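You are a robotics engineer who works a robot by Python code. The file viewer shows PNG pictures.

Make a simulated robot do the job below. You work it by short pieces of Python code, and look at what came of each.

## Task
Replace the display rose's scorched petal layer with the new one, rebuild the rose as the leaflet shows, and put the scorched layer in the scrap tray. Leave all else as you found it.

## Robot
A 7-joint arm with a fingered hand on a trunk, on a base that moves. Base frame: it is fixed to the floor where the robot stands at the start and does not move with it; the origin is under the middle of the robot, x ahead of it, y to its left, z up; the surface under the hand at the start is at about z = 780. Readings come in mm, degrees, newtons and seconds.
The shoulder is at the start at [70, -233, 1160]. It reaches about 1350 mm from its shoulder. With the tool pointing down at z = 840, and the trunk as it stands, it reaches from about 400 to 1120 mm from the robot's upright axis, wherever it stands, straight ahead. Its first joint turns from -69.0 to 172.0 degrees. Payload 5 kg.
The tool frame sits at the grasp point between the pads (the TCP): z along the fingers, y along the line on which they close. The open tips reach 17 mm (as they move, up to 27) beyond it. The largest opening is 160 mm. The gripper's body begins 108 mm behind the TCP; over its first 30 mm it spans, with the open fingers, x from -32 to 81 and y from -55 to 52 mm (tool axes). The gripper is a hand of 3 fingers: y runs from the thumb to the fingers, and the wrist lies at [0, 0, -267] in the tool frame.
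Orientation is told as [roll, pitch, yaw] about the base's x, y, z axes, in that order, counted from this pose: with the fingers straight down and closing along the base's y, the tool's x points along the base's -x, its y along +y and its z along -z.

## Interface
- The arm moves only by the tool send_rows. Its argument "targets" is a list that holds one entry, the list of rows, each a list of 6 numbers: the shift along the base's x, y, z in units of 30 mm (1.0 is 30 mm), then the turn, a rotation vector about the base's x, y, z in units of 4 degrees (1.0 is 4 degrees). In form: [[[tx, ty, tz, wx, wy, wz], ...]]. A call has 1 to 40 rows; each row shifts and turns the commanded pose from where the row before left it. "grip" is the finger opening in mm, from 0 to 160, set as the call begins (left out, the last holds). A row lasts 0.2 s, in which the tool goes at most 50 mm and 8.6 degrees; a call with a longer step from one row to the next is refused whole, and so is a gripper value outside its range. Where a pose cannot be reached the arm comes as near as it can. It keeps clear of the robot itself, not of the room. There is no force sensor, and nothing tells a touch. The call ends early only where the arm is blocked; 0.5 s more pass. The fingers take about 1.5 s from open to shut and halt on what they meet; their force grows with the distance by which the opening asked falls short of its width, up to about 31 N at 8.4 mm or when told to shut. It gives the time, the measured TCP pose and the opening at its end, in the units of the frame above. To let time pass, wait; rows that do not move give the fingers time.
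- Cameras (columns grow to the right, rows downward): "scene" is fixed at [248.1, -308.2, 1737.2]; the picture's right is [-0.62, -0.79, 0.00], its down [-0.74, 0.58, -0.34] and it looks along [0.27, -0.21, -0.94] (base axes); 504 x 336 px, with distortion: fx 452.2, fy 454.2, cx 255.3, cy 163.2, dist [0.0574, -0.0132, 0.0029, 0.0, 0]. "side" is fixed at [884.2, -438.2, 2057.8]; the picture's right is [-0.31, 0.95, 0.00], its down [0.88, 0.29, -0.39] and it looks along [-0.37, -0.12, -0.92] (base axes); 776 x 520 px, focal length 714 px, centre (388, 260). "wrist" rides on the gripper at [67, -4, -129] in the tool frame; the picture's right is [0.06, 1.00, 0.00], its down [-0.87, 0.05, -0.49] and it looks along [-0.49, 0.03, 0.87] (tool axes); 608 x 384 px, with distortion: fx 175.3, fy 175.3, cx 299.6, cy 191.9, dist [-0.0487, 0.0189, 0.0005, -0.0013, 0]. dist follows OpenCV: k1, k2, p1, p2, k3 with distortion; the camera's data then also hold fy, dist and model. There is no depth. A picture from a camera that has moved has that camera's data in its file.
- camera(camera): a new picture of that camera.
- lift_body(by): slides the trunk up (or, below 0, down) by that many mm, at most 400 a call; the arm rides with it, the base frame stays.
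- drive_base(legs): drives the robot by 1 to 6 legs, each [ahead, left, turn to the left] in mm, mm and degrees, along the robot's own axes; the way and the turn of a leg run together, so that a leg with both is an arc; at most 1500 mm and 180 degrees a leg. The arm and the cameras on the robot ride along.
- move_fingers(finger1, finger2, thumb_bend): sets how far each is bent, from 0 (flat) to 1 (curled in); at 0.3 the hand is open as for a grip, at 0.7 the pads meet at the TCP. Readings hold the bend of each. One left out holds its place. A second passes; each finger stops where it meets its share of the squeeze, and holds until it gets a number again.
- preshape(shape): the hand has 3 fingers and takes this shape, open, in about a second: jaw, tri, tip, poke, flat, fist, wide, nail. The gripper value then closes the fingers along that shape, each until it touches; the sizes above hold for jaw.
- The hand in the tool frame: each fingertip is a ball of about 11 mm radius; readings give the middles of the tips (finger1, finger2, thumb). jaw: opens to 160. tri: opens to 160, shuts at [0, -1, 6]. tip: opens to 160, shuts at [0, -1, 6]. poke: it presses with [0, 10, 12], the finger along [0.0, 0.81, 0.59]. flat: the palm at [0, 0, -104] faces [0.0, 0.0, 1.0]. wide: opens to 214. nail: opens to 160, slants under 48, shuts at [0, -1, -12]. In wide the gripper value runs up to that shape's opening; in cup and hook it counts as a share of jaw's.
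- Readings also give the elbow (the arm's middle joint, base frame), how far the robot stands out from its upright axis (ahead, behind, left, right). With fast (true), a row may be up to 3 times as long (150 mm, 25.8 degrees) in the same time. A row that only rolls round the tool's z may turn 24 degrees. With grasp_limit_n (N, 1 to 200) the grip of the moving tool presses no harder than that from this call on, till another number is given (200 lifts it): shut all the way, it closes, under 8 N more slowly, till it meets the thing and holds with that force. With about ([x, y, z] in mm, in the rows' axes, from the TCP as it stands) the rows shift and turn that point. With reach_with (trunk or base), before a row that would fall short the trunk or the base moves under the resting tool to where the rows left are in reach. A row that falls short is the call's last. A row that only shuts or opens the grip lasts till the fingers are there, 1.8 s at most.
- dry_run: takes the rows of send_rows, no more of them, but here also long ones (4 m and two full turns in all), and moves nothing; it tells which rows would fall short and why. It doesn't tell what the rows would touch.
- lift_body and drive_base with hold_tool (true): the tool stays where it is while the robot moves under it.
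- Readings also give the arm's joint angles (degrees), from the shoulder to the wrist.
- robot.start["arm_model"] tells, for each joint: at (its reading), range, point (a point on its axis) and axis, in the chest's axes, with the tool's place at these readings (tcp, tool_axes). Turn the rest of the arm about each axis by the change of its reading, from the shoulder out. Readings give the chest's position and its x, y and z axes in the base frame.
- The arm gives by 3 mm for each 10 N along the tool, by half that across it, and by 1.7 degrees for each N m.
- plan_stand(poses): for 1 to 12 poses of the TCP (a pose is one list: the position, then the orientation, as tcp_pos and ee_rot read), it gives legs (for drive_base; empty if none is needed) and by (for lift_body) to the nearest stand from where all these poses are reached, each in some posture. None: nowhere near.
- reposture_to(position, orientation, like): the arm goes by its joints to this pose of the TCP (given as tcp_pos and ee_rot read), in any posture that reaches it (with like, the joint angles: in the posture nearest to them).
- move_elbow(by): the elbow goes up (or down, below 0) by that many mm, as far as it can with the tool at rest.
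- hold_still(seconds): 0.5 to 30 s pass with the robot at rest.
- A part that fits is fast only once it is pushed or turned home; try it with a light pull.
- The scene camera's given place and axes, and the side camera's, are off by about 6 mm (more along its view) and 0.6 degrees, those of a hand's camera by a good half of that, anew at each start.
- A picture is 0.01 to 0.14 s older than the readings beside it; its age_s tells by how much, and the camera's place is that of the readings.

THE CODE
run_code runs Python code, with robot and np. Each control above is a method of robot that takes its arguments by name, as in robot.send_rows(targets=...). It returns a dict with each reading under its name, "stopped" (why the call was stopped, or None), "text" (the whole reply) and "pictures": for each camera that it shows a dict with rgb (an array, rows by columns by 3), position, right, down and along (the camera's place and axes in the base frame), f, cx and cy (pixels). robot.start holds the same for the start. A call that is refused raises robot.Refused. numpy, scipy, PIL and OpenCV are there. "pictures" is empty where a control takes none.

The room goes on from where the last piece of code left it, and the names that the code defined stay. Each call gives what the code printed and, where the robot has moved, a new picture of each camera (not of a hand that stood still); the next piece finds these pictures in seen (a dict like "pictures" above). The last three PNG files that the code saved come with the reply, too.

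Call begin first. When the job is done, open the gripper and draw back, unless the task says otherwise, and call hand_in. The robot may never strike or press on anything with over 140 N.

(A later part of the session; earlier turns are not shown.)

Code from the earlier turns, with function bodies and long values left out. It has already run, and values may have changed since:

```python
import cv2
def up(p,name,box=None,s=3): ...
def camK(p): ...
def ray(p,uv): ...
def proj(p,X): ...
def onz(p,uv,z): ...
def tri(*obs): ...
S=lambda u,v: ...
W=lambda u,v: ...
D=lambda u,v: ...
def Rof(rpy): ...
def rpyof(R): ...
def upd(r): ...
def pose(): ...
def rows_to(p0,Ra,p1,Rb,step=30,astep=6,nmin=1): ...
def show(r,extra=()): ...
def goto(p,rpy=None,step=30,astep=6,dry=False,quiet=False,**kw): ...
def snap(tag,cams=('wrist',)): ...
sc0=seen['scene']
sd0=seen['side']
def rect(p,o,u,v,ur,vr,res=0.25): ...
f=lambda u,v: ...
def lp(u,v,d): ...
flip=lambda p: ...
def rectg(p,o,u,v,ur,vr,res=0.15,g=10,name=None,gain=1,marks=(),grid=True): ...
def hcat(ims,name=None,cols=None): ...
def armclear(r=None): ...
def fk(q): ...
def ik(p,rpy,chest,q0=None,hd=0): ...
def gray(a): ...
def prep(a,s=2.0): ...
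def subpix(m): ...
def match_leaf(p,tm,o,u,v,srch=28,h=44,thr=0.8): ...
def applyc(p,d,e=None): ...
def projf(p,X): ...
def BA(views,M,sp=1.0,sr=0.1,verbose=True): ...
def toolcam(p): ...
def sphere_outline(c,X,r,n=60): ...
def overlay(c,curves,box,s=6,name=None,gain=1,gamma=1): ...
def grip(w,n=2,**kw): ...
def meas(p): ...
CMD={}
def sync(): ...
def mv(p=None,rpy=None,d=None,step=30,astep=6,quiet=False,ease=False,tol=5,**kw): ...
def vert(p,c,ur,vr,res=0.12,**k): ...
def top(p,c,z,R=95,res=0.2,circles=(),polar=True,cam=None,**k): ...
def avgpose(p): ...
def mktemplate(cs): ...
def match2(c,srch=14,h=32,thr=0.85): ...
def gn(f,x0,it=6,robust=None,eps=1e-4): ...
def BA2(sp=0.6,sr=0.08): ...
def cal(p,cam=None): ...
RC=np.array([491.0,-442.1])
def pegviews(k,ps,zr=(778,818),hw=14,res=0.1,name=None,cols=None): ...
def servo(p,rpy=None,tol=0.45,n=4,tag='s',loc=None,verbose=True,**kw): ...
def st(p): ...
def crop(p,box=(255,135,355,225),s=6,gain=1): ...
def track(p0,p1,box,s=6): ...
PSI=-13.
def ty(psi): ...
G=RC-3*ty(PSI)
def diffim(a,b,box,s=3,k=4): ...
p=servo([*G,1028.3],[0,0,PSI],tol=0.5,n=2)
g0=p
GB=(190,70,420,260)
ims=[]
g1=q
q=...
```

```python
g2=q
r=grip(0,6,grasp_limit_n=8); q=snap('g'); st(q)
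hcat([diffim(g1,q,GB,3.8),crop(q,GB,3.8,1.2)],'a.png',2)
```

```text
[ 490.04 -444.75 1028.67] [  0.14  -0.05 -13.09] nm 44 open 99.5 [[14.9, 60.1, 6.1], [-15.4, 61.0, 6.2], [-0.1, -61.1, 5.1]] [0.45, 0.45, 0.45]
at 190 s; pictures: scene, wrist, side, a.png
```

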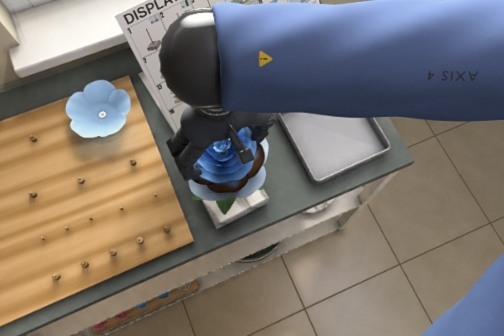

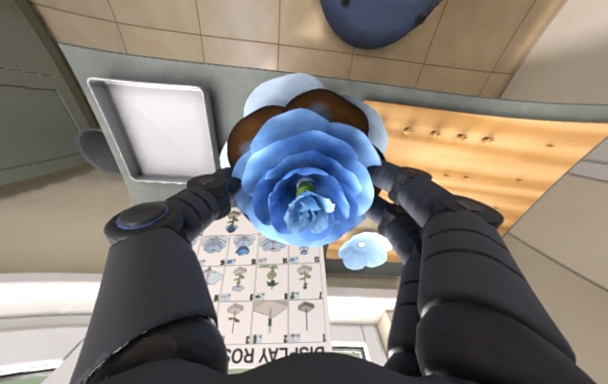

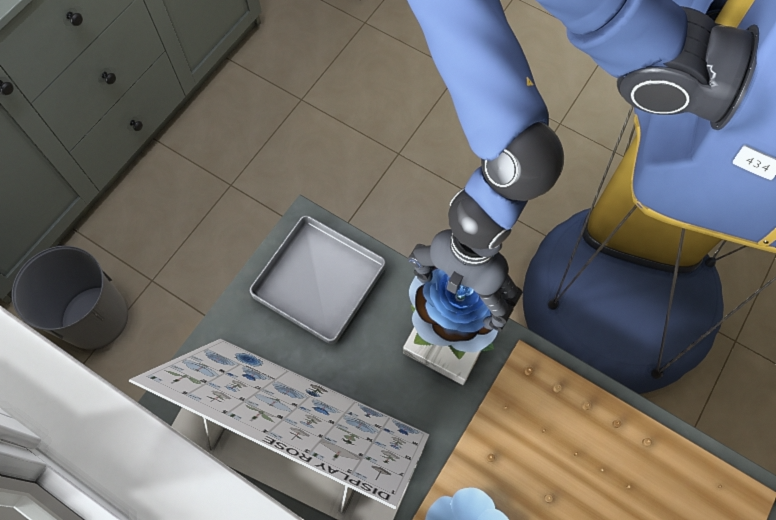

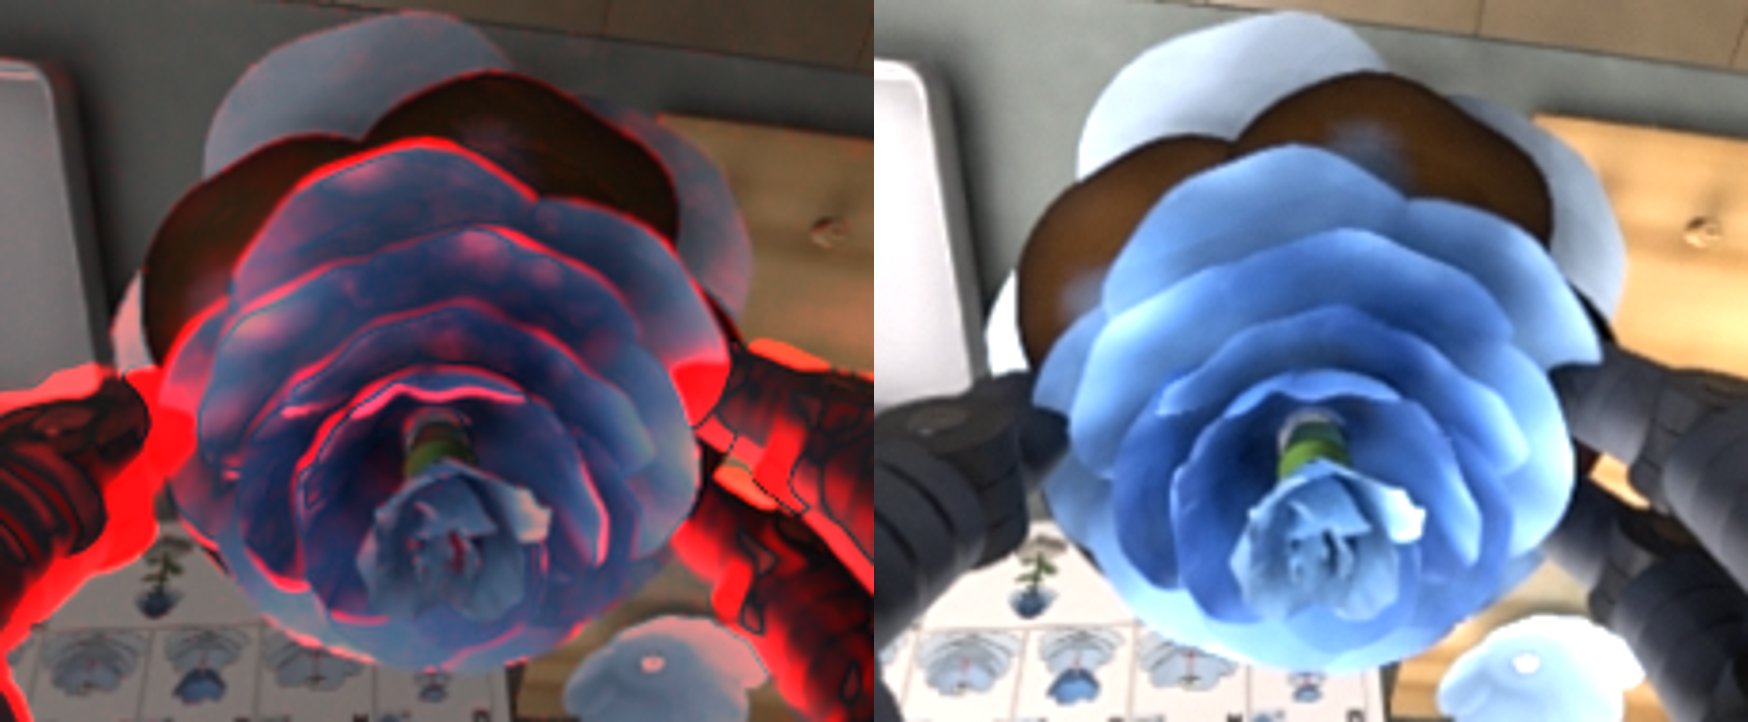

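```python
g3=q; zc0=CMD['p'][2]; z0=cal(g3)['T'][2]
BX={'L3near':(280,102,335,118),'L6':(283,166,328,178),'bud':(292,195,328,228),'L2':(310,86,345,98),'L3far':(290,238,335,250),'L4r':(355,185,376,215)}
def rep(ref,q,keys=None):
    print('   ',{k:(None if (t:=track(ref,q,b)) is None else t.round(2).tolist()) for k,b in BX.items() if keys is None or k in keys})
ims=[]
for dz in [2,2]:
    mv(d=[0,0,dz],step=1,quiet=True); q=snap('g'); st(q); print('   cmd rise',CMD['p'][2]-zc0,'rise',cal(q)['T'][2]-z0); rep(g3,q); ims.append(diffim(g3,q,GB,3.8))
hcat(ims,'a.png',2)
```

```text
[ 489.75 -445.06 1029.13] [  0.18  -0.06 -13.11] nm 44 open 99.5 [[14.9, 60.1, 6.1], [-15.4, 61.0, 6.2], [-0.1, -61.1, 5.1]] [0.45, 0.45, 0.45]
   cmd rise 2.0 rise 0.4637039344256664
    {'L3near': [0.26, 0.07, 0.99], 'L6': [-0.55, 0.74, 0.98], 'bud': [0.92, -0.12, 0.97], 'L2': [0.41, 0.8, 0.99], 'L3far': [0.11, 0.05, 1.0], 'L4r': [0.03, 0.22, 1.0]}
[ 489.23 -444.71 1030.01] [  0.13  -0.01 -13.12] nm 45 open 99.6 [[14.9, 60.1, 6.1], [-15.4, 61.0, 6.2], [-0.1, -61.1, 5.1]] [0.45, 0.45, 0.45]
   cmd rise 4.0 rise 1.3360504961178776
    {'L3near': [0.13, 0.18, 0.98], 'L6': [-0.53, 1.39, 0.94], 'bud': [1.09, 0.4, 0.97], 'L2': [-0.25, 1.81, 0.99], 'L3far': [-0.0, -0.11, 1.0], 'L4r': [-0.45, 0.06, 1.0]}
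at 191 s; pictures: scene, wrist, side, a.png
```

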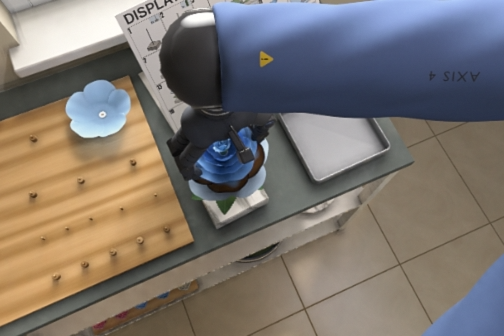

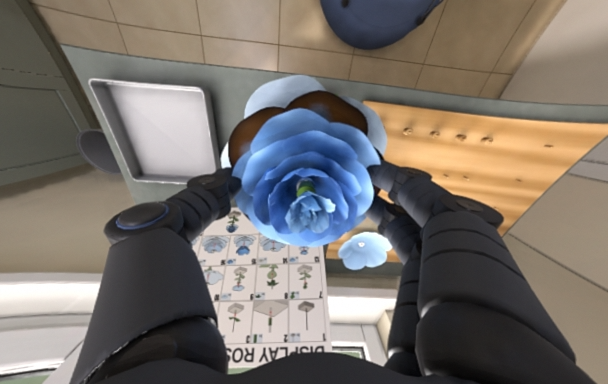

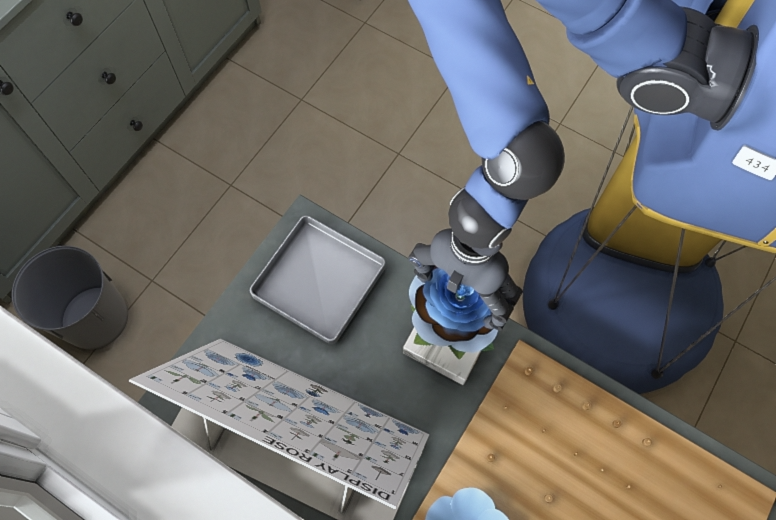

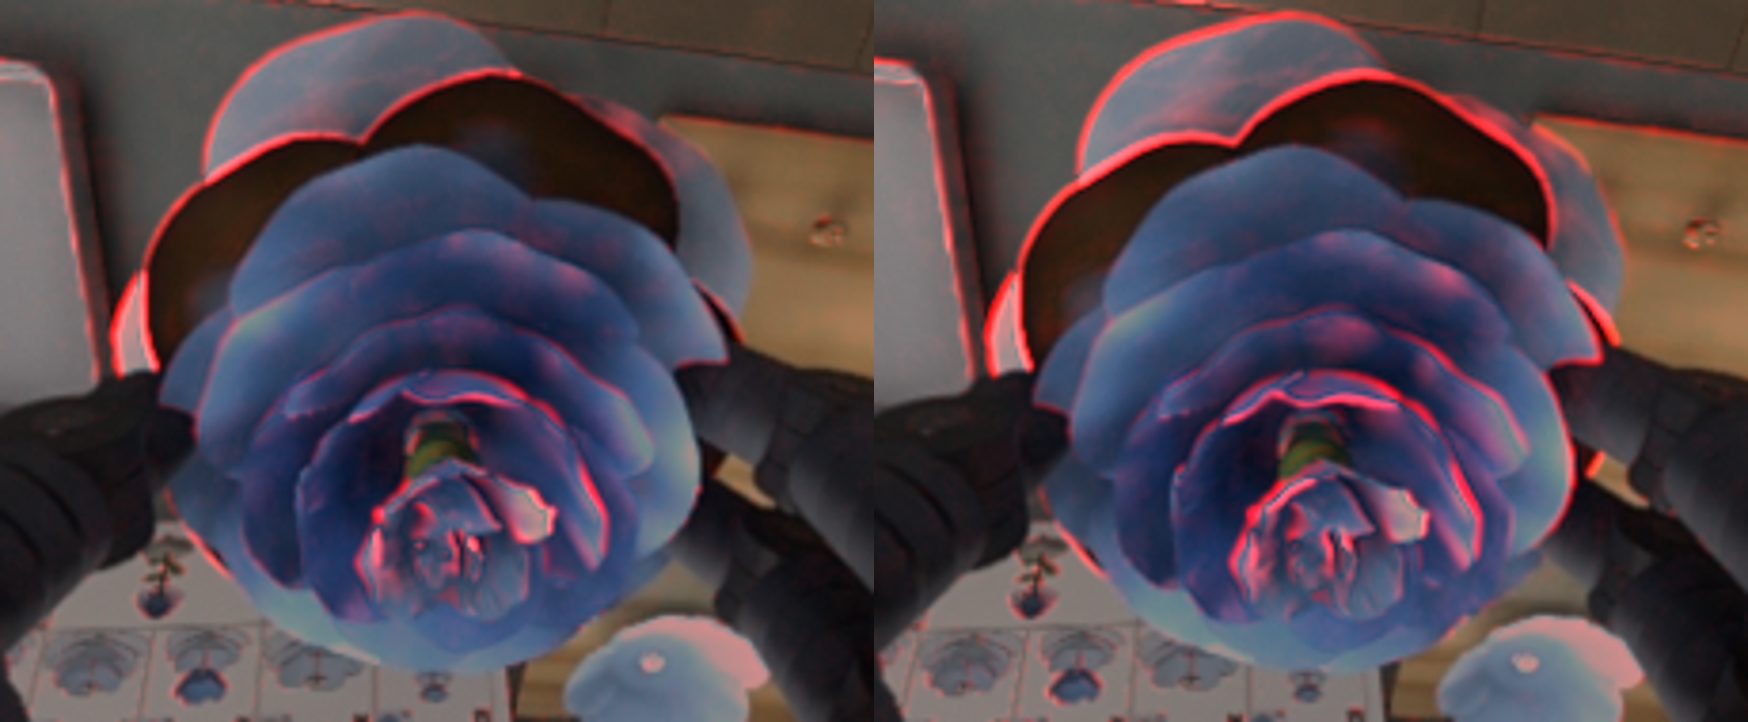

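```python
def fixedchk(ref,cur,box,s=3): 
    t=track(ref,cur,box,s); return None if t is None else t.round(2).tolist()
for dz in [1.5,1.5]:
    mv(d=[0,0,dz],step=1,quiet=True,tol=9); pp=snap('g',('wrist','scene','side')); q=pp['wrist']; st(q); rise=cal(q)['T'][2]-z0
    print('   cmd rise',CMD['p'][2]-zc0,'rise',rise); rep(g3,q)
    print('   base',fixedchk(sc0,pp['scene'],(205,205,268,230)),fixedchk(sd0,pp['side'],(402,350,475,388)))
    if CMD['p'][2]-zc0-rise<2: break
hcat([diffim(g3,q,GB,3.8),crop(q,GB,3.8,1.2)],'a.png',2)
```

```text
[ 489.31 -444.52 1032.25] [  0.15   0.02 -13.07] nm 50 open 99.6 [[14.9, 60.1, 6.1], [-15.4, 61.0, 6.2], [-0.1, -61.1, 5.1]] [0.45, 0.45, 0.46]
   cmd rise 5.5 rise 3.57922899357618
    {'L3near': [0.01, 0.07, 0.99], 'L6': [-1.91, 0.73, 0.95], 'bud': [-0.61, -0.4, 0.97], 'L2': [-0.95, 1.51, 0.99], 'L3far': [-0.19, -0.45, 0.98], 'L4r': [-0.76, -0.14, 0.99]}
   base [0.06, 0.04, 0.99] [0.03, -0.04, 1.0]
at 192 s; pictures: scene, wrist, side, a.png
```

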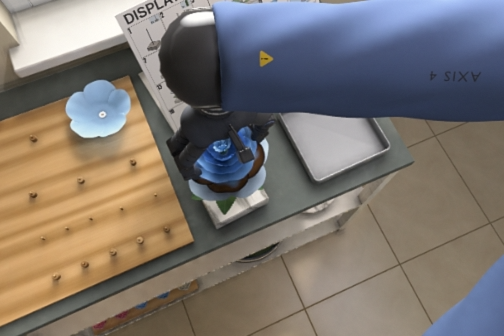

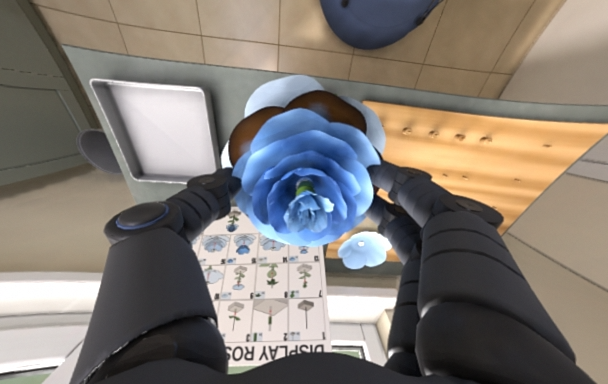

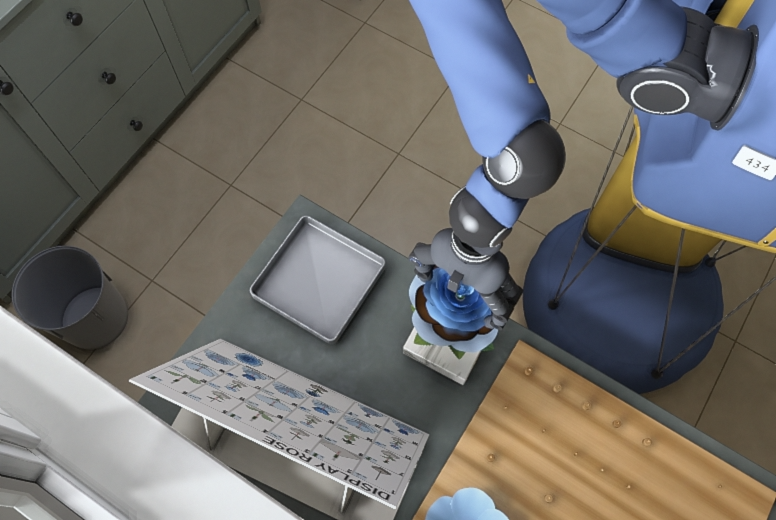

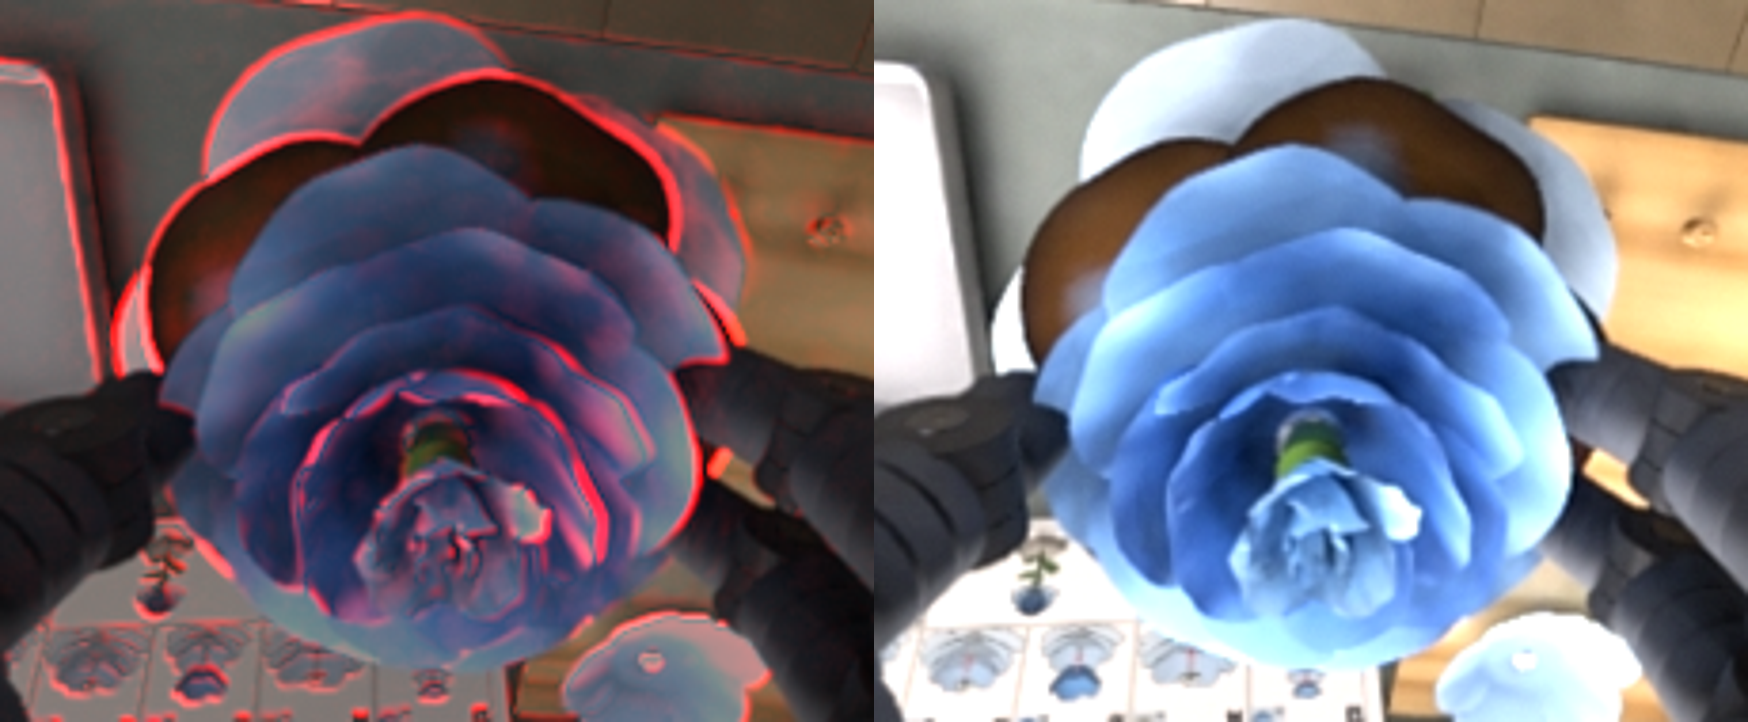

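```python
LIFT=[g3]
GT=cal(g3)['T'][:2].copy(); print(GT)
def lift_step(dz,ref,gain=0.6,step=1.0,tgt=None):
    global q
    e=np.clip(((GT if tgt is None else tgt)-cal(q)['T'][:2])*gain,-0.6,0.6)
    mv(d=[e[0],e[1],dz],step=step,quiet=True,tol=9); q=snap('g'); st(q); print('   cmd-meas',CMD['p']-cal(q)['T']); rep(ref,q); LIFT.append(q)
ims=[]
for dz in [3,3,3,3]:
    lift_step(dz,g3); ims.append(crop(q,GB,3.5,1.15))
hcat(ims,'a.png',2)
```

```text
[ 490.04 -444.75]
[ 490.21 -444.84 1037.86] [  0.15  -0.03 -13.12] nm 49 open 99.6 [[14.9, 60.1, 6.1], [-15.4, 61.0, 6.2], [-0.1, -61.1, 5.1]] [0.45, 0.45, 0.46]
   cmd-meas [-0.25  0.42 -0.67]
    {'L3near': [0.24, -0.01, 0.99], 'L6': [-0.02, 0.22, 0.99], 'bud': [1.65, -0.85, 0.95], 'L2': [-1.48, 0.85, 0.98], 'L3far': [-0.25, 0.18, 0.92], 'L4r': [-0.01, 0.01, 0.97]}
[ 490.22 -444.81 1039.99] [  0.13  -0.06 -13.09] nm 51 open 99.6 [[14.9, 60.1, 6.1], [-15.4, 61.0, 6.2], [-0.1, -61.1, 5.1]] [0.45, 0.45, 0.46]
   cmd-meas [-0.37  0.45  0.2 ]
    {'L3near': [0.16, -0.08, 0.99], 'L6': [0.14, 0.11, 0.99], 'bud': [1.96, -0.07, 0.96], 'L2': [-2.27, 0.63, 0.98], 'L3far': [-0.33, 0.01, 0.92], 'L4r': [-0.04, -0.02, 0.95]}
[ 490.04 -445.21 1043.36] [ -0.21  -0.16 -13.11] nm 50 open 99.8 [[14.9, 60.1, 6.1], [-15.4, 61.0, 6.2], [0.4, -59.8, 5.0]] [0.45, 0.45, 0.46]
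   cmd-meas [-0.29  0.89 -0.17]
    {'L3near': [1.25, -0.02, 0.98], 'L6': [1.11, 0.17, 0.98], 'bud': [3.01, 0.05, 0.94], 'L2': [-1.31, 1.31, 0.98], 'L3far': [0.11, 0.1, 0.9], 'L4r': [1.06, 0.06, 0.92]}
[ 490.51 -444.68 1046.2 ] [ -0.22  -0.06 -13.17] nm 52 open 99.6 [[14.9, 60.1, 6.1], [-15.4, 61.0, 6.2], [0.4, -59.8, 5.0]] [0.45, 0.45, 0.46]
   cmd-meas [-0.76  0.63 -0.01]
    {'L3near': [0.97, -0.08, 0.96], 'L6': [0.92, 0.26, 0.98], 'bud': [2.82, 0.21, 0.95], 'L2': [-2.38, 0.84, 0.98], 'L3far': [-0.04, -0.19, 0.89], 'L4r': [0.98, -0.34, 0.91]}
at 196 s; pictures: scene, wrist, side, a.png
```

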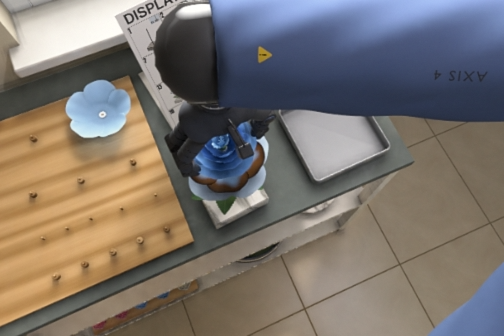

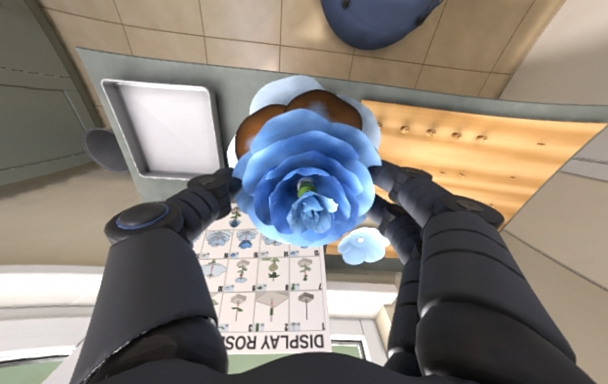

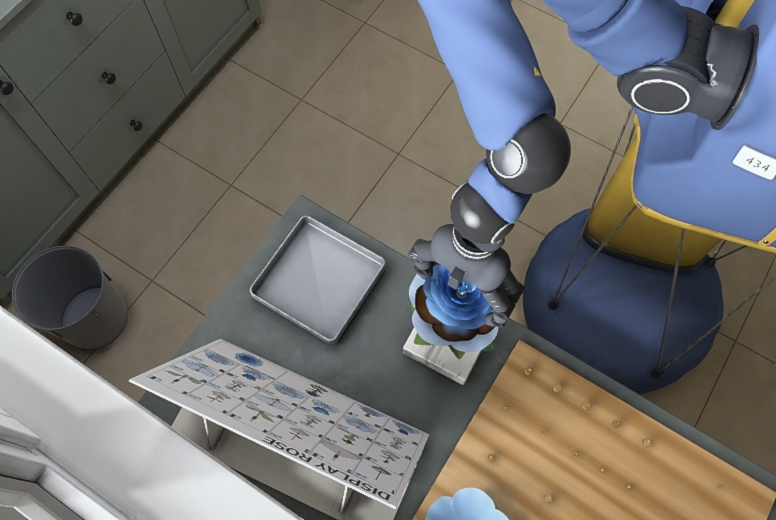

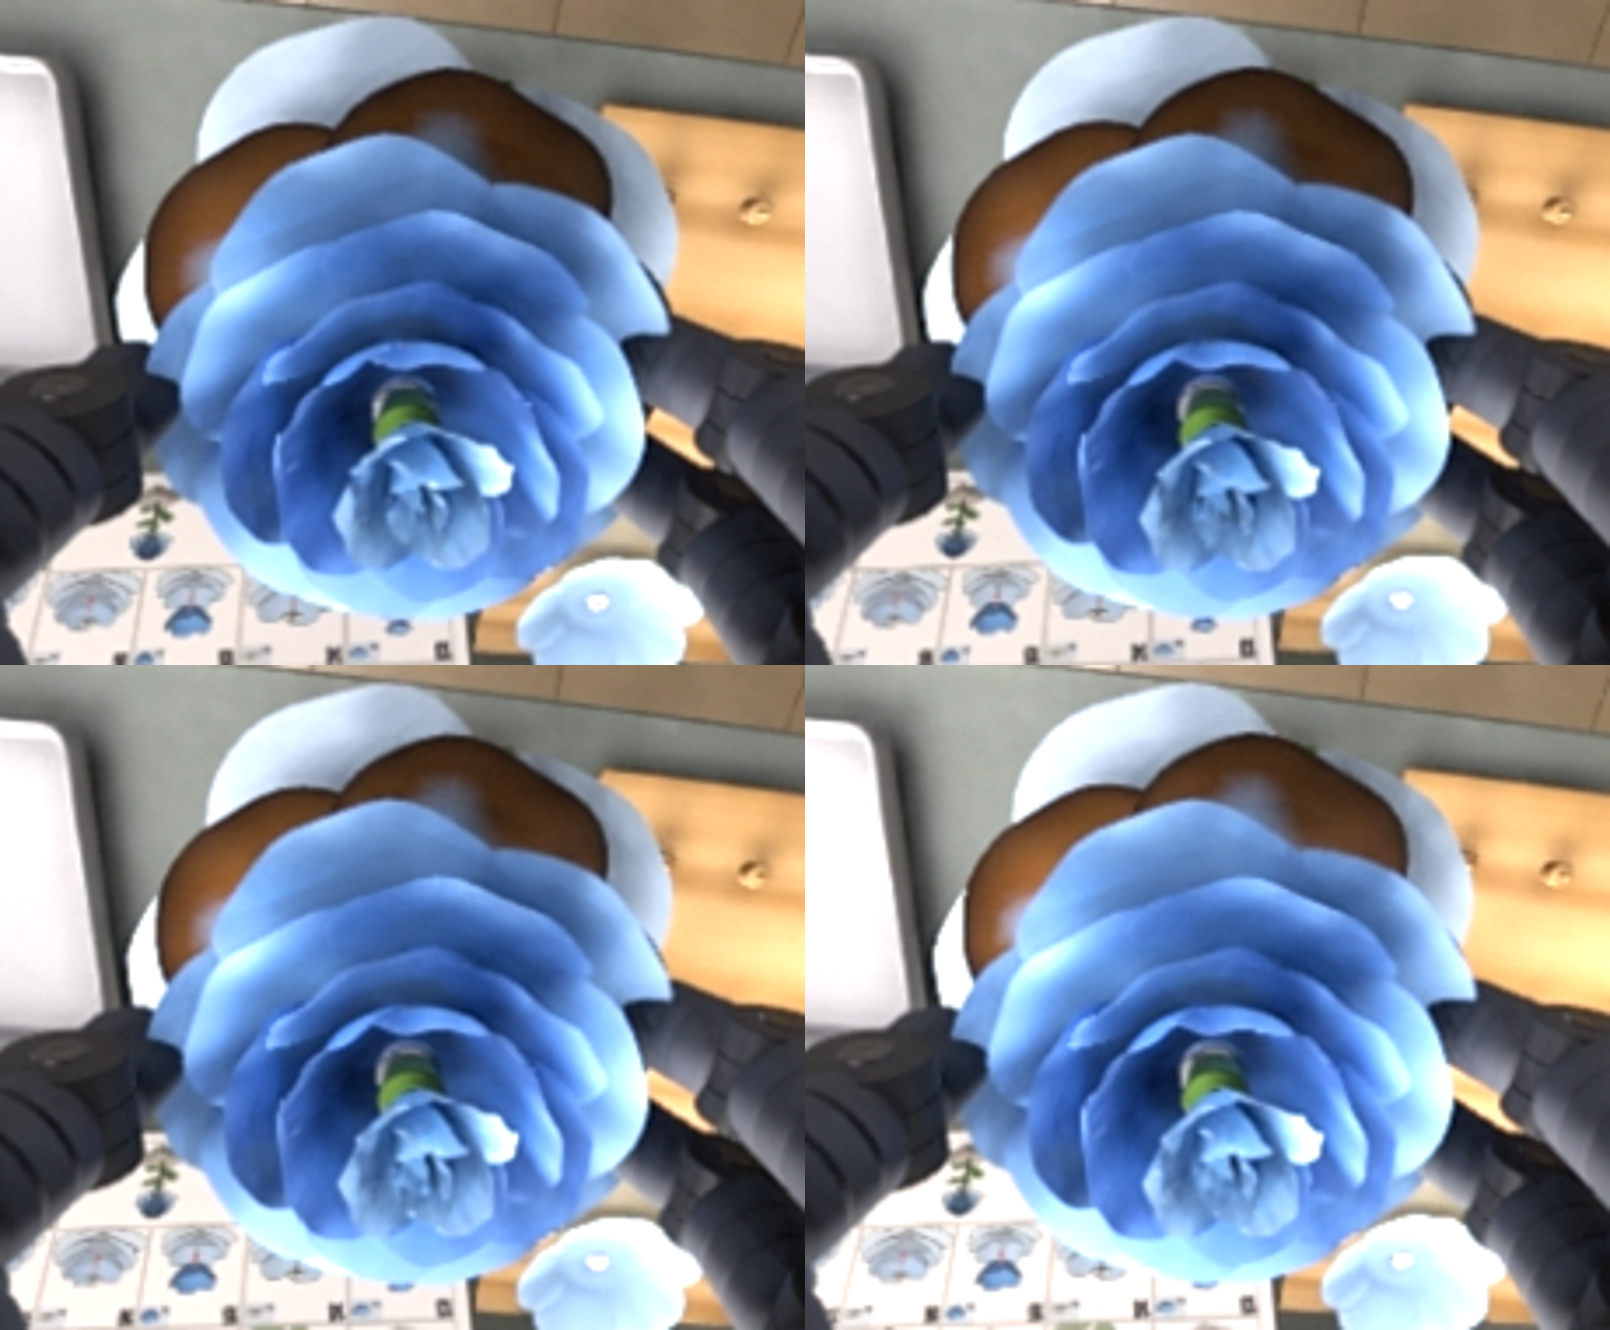

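```python
ims=[]
for dz in [5,5,6,6,6,6,6,6]:
    lift_step(dz,g3,step=1.5); ims.append(crop(q,GB,2,1.1))
hcat(ims,'a.png',4)
```

```text
[ 489.65 -444.81 1051.37] [ -0.22  -0.06 -13.04] nm 54 open 99.6 [[14.9, 60.1, 6.1], [-15.4, 61.0, 6.2], [0.4, -59.8, 5.0]] [0.45, 0.45, 0.46]
   cmd-meas [-0.19  0.73 -0.18]
    {'L3near': [1.49, -0.31, 0.94], 'L6': [0.61, -0.41, 0.98], 'bud': [2.49, -0.67, 0.95], 'L2': [-2.98, 1.79, 0.98], 'L3far': [-0.25, -0.38, 0.77], 'L4r': [0.97, -0.95, 0.91]}
[ 490.45 -445.18 1056.13] [ -0.22  -0.04 -13.07] nm 55 open 99.6 [[14.9, 60.1, 6.1], [-15.4, 61.0, 6.2], [0.4, -59.8, 5.0]] [0.45, 0.45, 0.46]
   cmd-meas [-0.75  1.13  0.06]
    {'L3near': [4.07, -1.17, 0.88], 'L6': [0.64, 0.45, 0.96], 'bud': [2.52, 0.51, 0.95], 'L2': [-2.85, 0.97, 0.97], 'L3far': [-0.29, -0.85, 0.67], 'L4r': [0.83, -0.14, 0.91]}
[ 490.18 -444.5  1062.11] [ -0.26  -0.1  -13.07] nm 56 open 99.5 [[14.9, 60.1, 6.1], [-15.4, 61.0, 6.2], [0.4, -61.4, 4.9]] [0.45, 0.45, 0.46]
   cmd-meas [-0.73  0.72  0.08]
    {'L3near': [4.97, -1.75, 0.82], 'L6': [0.21, 0.22, 0.98], 'bud': [2.15, 0.15, 0.94], 'L2': [-3.82, 1.5, 0.95], 'L3far': [-0.74, -0.06, 0.6], 'L4r': [0.47, -0.32, 0.91]}
[ 490.23 -444.39 1067.95] [ -0.25  -0.09 -13.09] nm 55 open 99.5 [[14.9, 60.1, 6.1], [-15.4, 61.0, 6.2], [0.4, -61.4, 4.9]] [0.45, 0.45, 0.46]
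   cmd-meas [-0.86  0.46  0.24]
    {'L3near': None, 'L6': [0.2, 0.2, 0.98], 'bud': [2.18, 0.14, 0.93], 'L2': [-4.59, 1.79, 0.91], 'L3far': [-0.58, 0.2, 0.71], 'L4r': [0.51, -0.41, 0.91]}
[ 490.69 -444.25 1074.63] [ -0.25  -0.04 -13.07] nm 55 open 99.5 [[14.9, 60.1, 6.1], [-15.4, 61.0, 6.2], [-0.4, -60.0, 5.1]] [0.45, 0.45, 0.46]
   cmd-meas [-1.43  0.1  -0.44]
    {'L3near': None, 'L6': [0.26, -0.03, 0.99], 'bud': [2.16, -0.19, 0.92], 'L2': [-5.82, 1.78, 0.87], 'L3far': [-0.28, 0.52, 0.77], 'L4r': [0.55, -0.4, 0.9]}
[ 489.66 -444.63 1079.92] [ -0.22  -0.12 -13.07] nm 58 open 99.5 [[14.9, 60.1, 6.1], [-15.4, 61.0, 6.2], [-0.4, -60.0, 5.1]] [0.45, 0.45, 0.46]
   cmd-meas [-0.79  0.19  0.27]
    {'L3near': None, 'L6': [0.26, -0.03, 0.99], 'bud': [2.15, -0.17, 0.91], 'L2': [-5.3, 2.52, 0.85], 'L3far': [0.01, 0.39, 0.78], 'L4r': [0.56, -0.41, 0.9]}
[ 489.97 -444.61 1086.16] [ -0.26  -0.09 -13.12] nm 58 open 99.5 [[14.9, 60.1, 6.1], [-15.4, 61.0, 6.2], [-0.4, -60.0, 5.1]] [0.45, 0.45, 0.46]
   cmd-meas [-0.88  0.1   0.03]
    {'L3near': None, 'L6': [0.22, -0.03, 0.99], 'bud': [2.19, -0.19, 0.9], 'L2': [-5.45, 2.62, 0.81], 'L3far': [-0.03, 0.38, 0.76], 'L4r': [0.58, -0.38, 0.89]}
[ 490.01 -444.19 1092.18] [ -0.24  -0.11 -13.11] nm 58 open 99.5 [[14.9, 60.1, 6.1], [-15.4, 61.0, 6.2], [-0.4, -60.0, 5.1]] [0.45, 0.45, 0.46]
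   cmd-meas [-0.87 -0.41  0.01]
    {'L3near': None, 'L6': [0.24, -0.03, 0.99], 'bud': [2.24, -0.2, 0.89], 'L2': None, 'L3far': [-0.4, 0.53, 0.75], 'L4r': [0.57, -0.4, 0.89]}
at 207 s; pictures: scene, wrist, side, a.png
```

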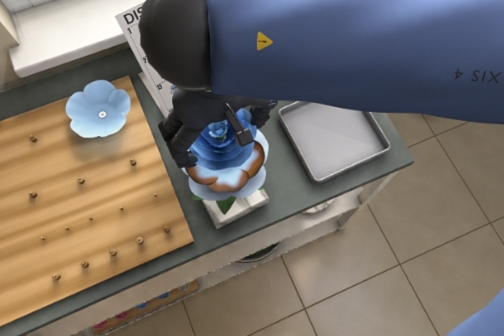

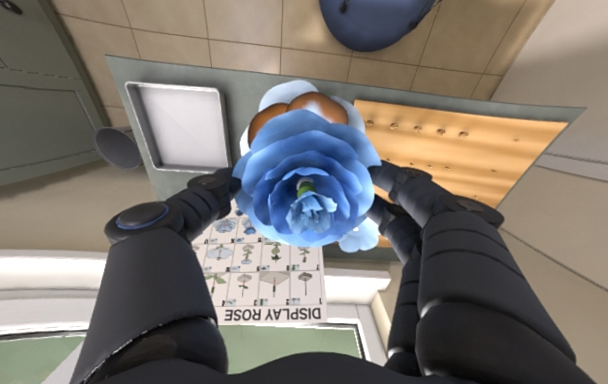

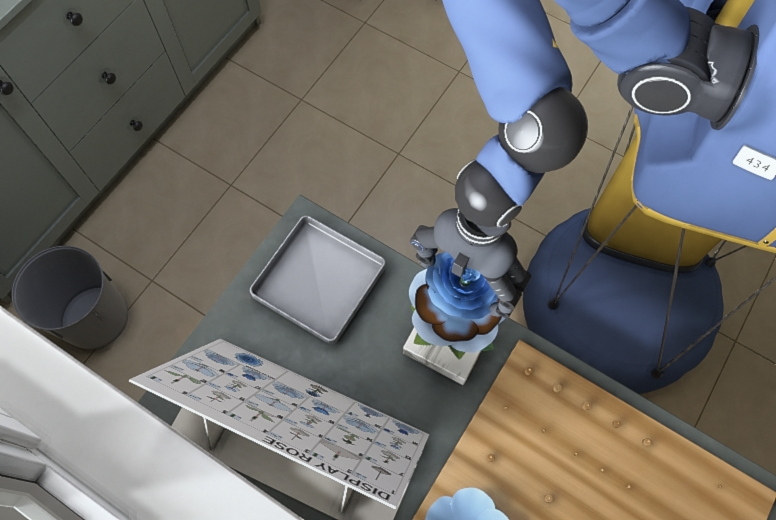

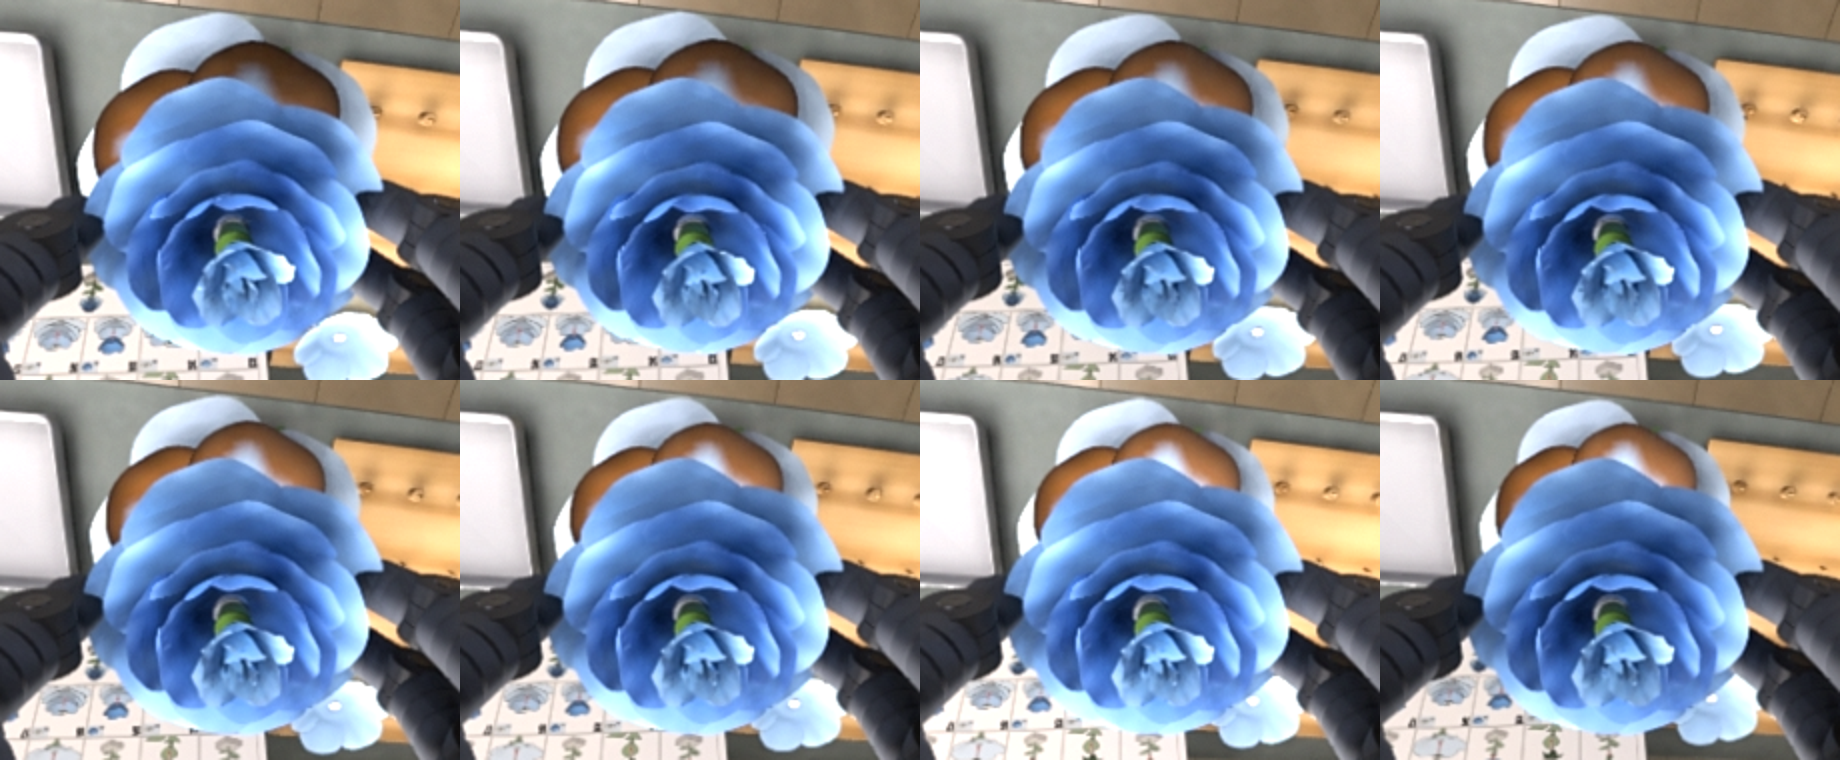

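```python
stk=q
B2={'L3notch':(322,115,342,129),'L3tip':(285,102,318,115),'L4tip':(300,124,335,137),'L5tip':(300,144,325,156),'L5corner':(260,168,280,184),'L6near':(283,166,328,178),'L6left':(264,190,274,215),'L6right':(340,190,354,220),'L4right':(362,185,376,215),'L4left':(240,170,256,200),'eye':(294,176,314,192),'bud':(292,195,328,228)}
def rep2(ref,q,B=B2):
    out={}
    for k,b in B.items():
        t=track(ref,q,b,4); out[k]=None if t is None else t.round(2).tolist()
    print(out)
rep2(g1,g3); rep2(g1,LIFT[2]); rep2(g1,stk)
hcat([crop(g1,GB,4),crop(stk,GB,4)],'a.png')
mv(d=[0,0,18],step=2,ease=True)
mv(d=[95,20,0],step=4,ease=True); q=snap('rod1'); rod1=q; st(q); rep2(stk,q)
hcat([crop(q,(230,30,380,180),6)],'b.png')
```

```text
{'L3notch': [-2.11, 0.31, 0.99], 'L3tip': [-1.19, 1.59, 0.99], 'L4tip': [-1.94, 1.0, 0.95], 'L5tip': [-0.5, 1.73, 0.92], 'L5corner': [0.56, 2.32, 0.98], 'L6near': [0.91, 1.57, 0.97], 'L6left': [0.74, 2.08, 0.91], 'L6right': [1.01, 0.65, 0.99], 'L4right': [0.23, 0.0, 0.95], 'L4left': [1.67, 2.0, 0.95], 'eye': [0.22, 0.22, 0.96], 'bud': [0.03, 0.09, 0.99]}
{'L3notch': [-1.98, 0.31, 0.99], 'L3tip': [-1.31, 1.68, 0.98], 'L4tip': [-1.62, 1.25, 0.92], 'L5tip': [-0.72, 2.05, 0.94], 'L5corner': [0.7, 2.41, 0.98], 'L6near': [1.01, 1.7, 0.96], 'L6left': [0.77, 2.48, 0.84], 'L6right': [1.04, 0.71, 0.99], 'L4right': [0.07, 0.01, 0.85], 'L4left': [1.77, 2.11, 0.95], 'eye': [0.53, 0.45, 0.9], 'bud': [1.98, 0.02, 0.96]}
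{'L3notch': None, 'L3tip': None, 'L4tip': [-1.62, 1.26, 0.92], 'L5tip': [-0.38, 2.04, 0.95], 'L5corner': [0.51, 2.71, 0.98], 'L6near': [1.21, 1.56, 0.96], 'L6left': [0.74, 2.73, 0.76], 'L6right': [1.31, 0.43, 0.98], 'L4right': [0.82, -0.96, 0.78], 'L4left': [1.9, 1.69, 0.91], 'eye': [0.83, 0.48, 0.87], 'bud': [2.28, -0.11, 0.88]}
t 210.1 cmd [ 489.14 -444.59 1110.19] err [ 0.76 -1.11  0.61] [ 0.29  0.13 -0.32] open 99.5 J [0.2, 130.9, 16.7, 130.0, -71.3, 39.6, 66.1]
t 218.5 cmd [ 584.14 -424.59 1110.19] err [ 0.36  0.49 -0.19] [ 0.29  0.13 -0.32] open 99.5 J [-11.7, 136.8, 21.3, 120.4, -66.2, 39.6, 66.2]
[ 585.15 -424.88 1110.24] [ -0.23  -0.1  -13.1 ] nm 23 open 99.5 [[14.9, 60.1, 6.1], [-15.4, 61.0, 6.2], [-0.4, -60.0, 5.1]] [0.45, 0.45, 0.46]
{'L3notch': None, 'L3tip': None, 'L4tip': [0.25, 0.08, 0.93], 'L5tip': [0.02, -0.27, 0.93], 'L5corner': [0.23, -0.22, 0.98], 'L6near': [-0.03, -0.0, 0.99], 'L6left': [-0.01, 0.12, 0.98], 'L6right': [-0.03, -0.17, 0.98], 'L4right': [-0.29, 0.44, 0.96], 'L4left': [-0.1, -0.2, 0.97], 'eye': [0.04, -0.03, 0.95], 'bud': [0.09, 0.0, 0.92]}
at 218 s; pictures: scene, wrist, side, a.png, b.png
```

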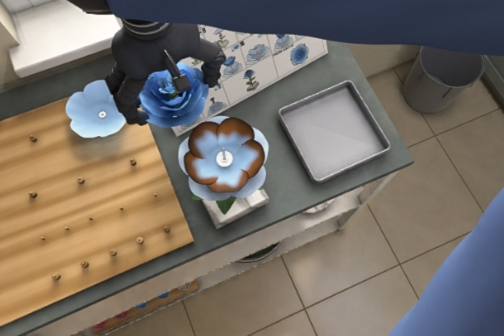

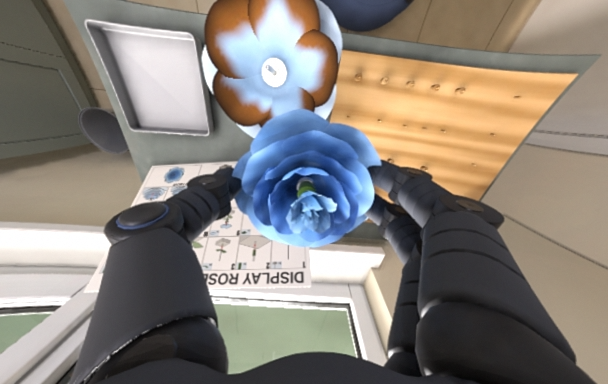

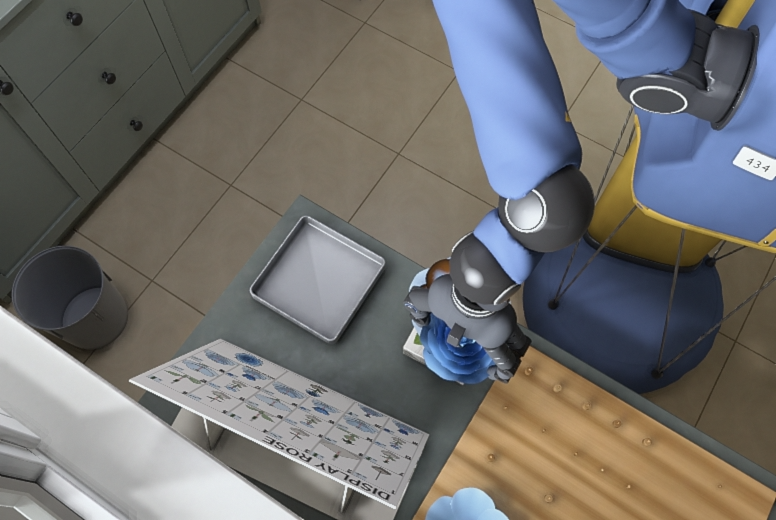

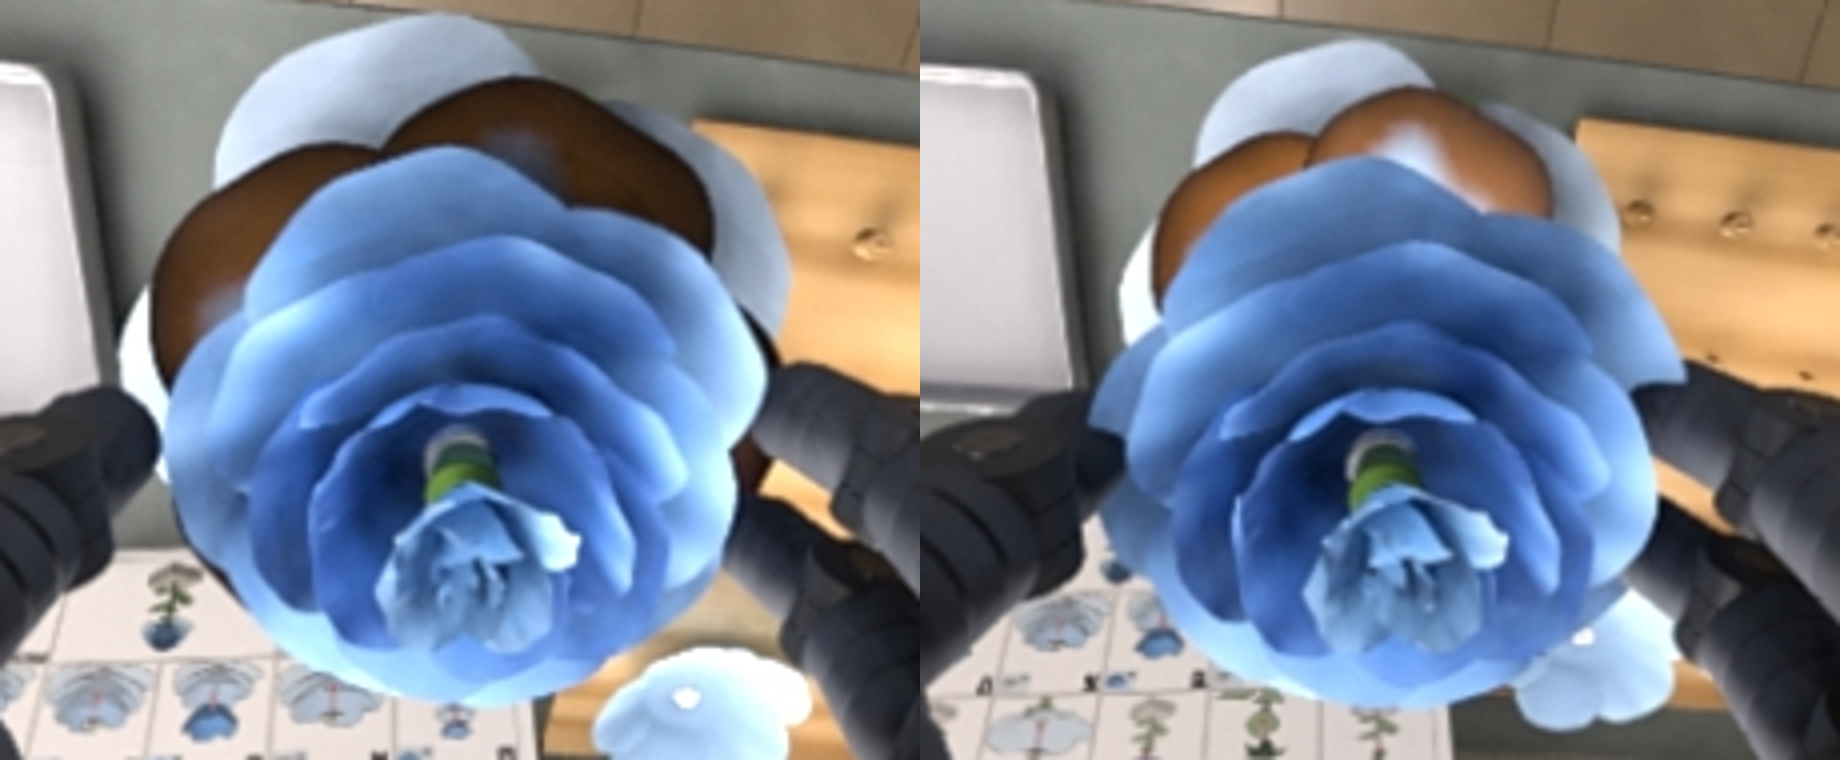

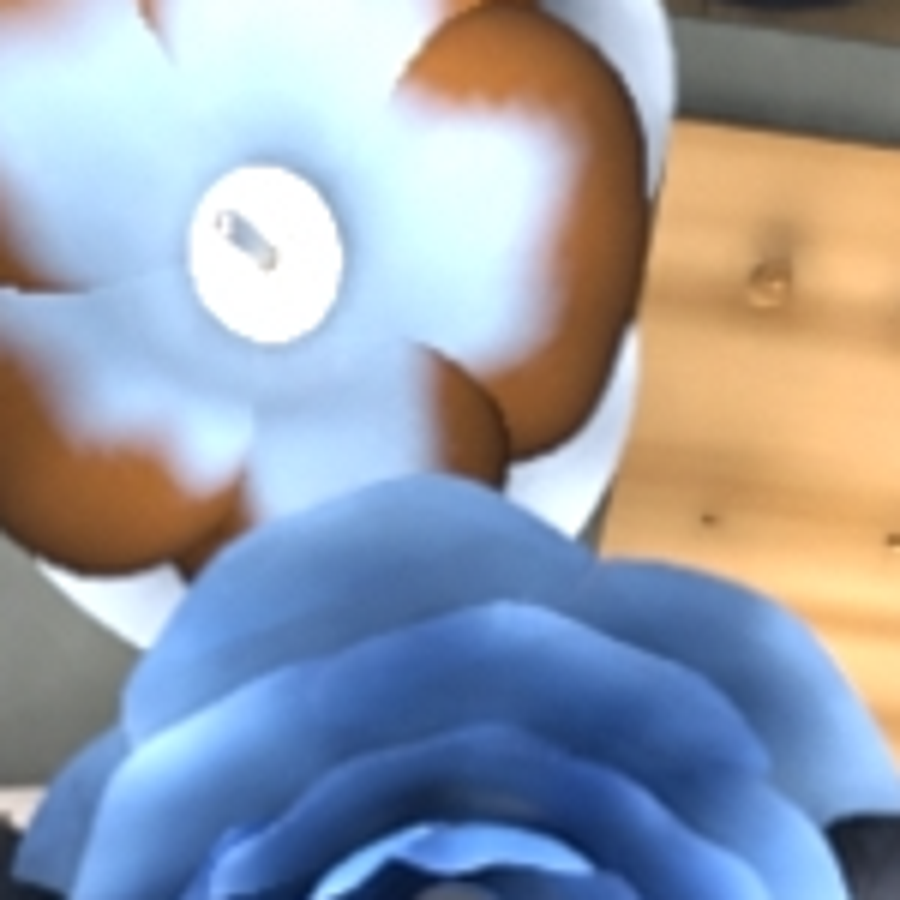

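```python
scr=seen['scene']; scr['cam']='scene'
mv(d=[15,95,0],step=4,ease=True); pp=snap('rod2',('wrist','scene','side')); rod2=pp['wrist']; st(rod2); rep2(stk,rod2)
ims=[rectg(cal(p_),[*RC,988],[0,-1,0],[1,0,0],(-25,25),(-25,25),0.1,g=5) for p_ in [rod1,rod2,scr,pp['side']]]
hcat(ims,'a.png',4)
ims=[vert(p_,RC,(-20,20),(970,1050),0.1,g=5)[0] for p_ in [rod1,rod2,scr,pp['side']]]
print([vert(p_,RC,(-20,20),(970,1050),1,g=5)[1] for p_ in [rod1,rod2,scr,pp['side']]])
hcat(ims,'b.png',4)
```

```text
t 226.5 cmd [ 599.14 -329.59 1110.19] err [ 0.96 -0.51  1.01] [ 0.29  0.13 -0.32] open 99.4 J [-21.0, 138.0, 36.6, 121.6, -68.3, 39.1, 76.9]
[ 600.26 -329.91 1110.58] [ -0.25  -0.06 -13.05] nm 37 open 99.4 [[14.9, 60.1, 6.1], [-15.4, 61.0, 6.2], [-0.4, -60.0, 5.1]] [0.45, 0.45, 0.46]
{'L3notch': [1.12, 0.17, 0.8], 'L3tip': [-0.54, 0.08, 0.65], 'L4tip': [0.24, 0.07, 0.96], 'L5tip': [0.32, -0.31, 0.94], 'L5corner': [0.52, -0.43, 0.94], 'L6near': [0.04, 0.1, 0.99], 'L6left': [-0.01, 0.37, 0.93], 'L6right': [0.03, 0.12, 0.96], 'L4right': [0.08, 0.03, 0.97], 'L4left': [0.2, -0.94, 0.94], 'eye': [-0.04, 0.03, 0.95], 'bud': [0.06, 0.11, 0.94]}
[array([-0.66,  0.75,  0.  ]), array([-0.94,  0.35,  0.  ]), array([-0.49, -0.87,  0.  ]), array([-0.01,  1.  ,  0.  ])]
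at 227 s; pictures: scene, wrist, side, a.png, b.png
```

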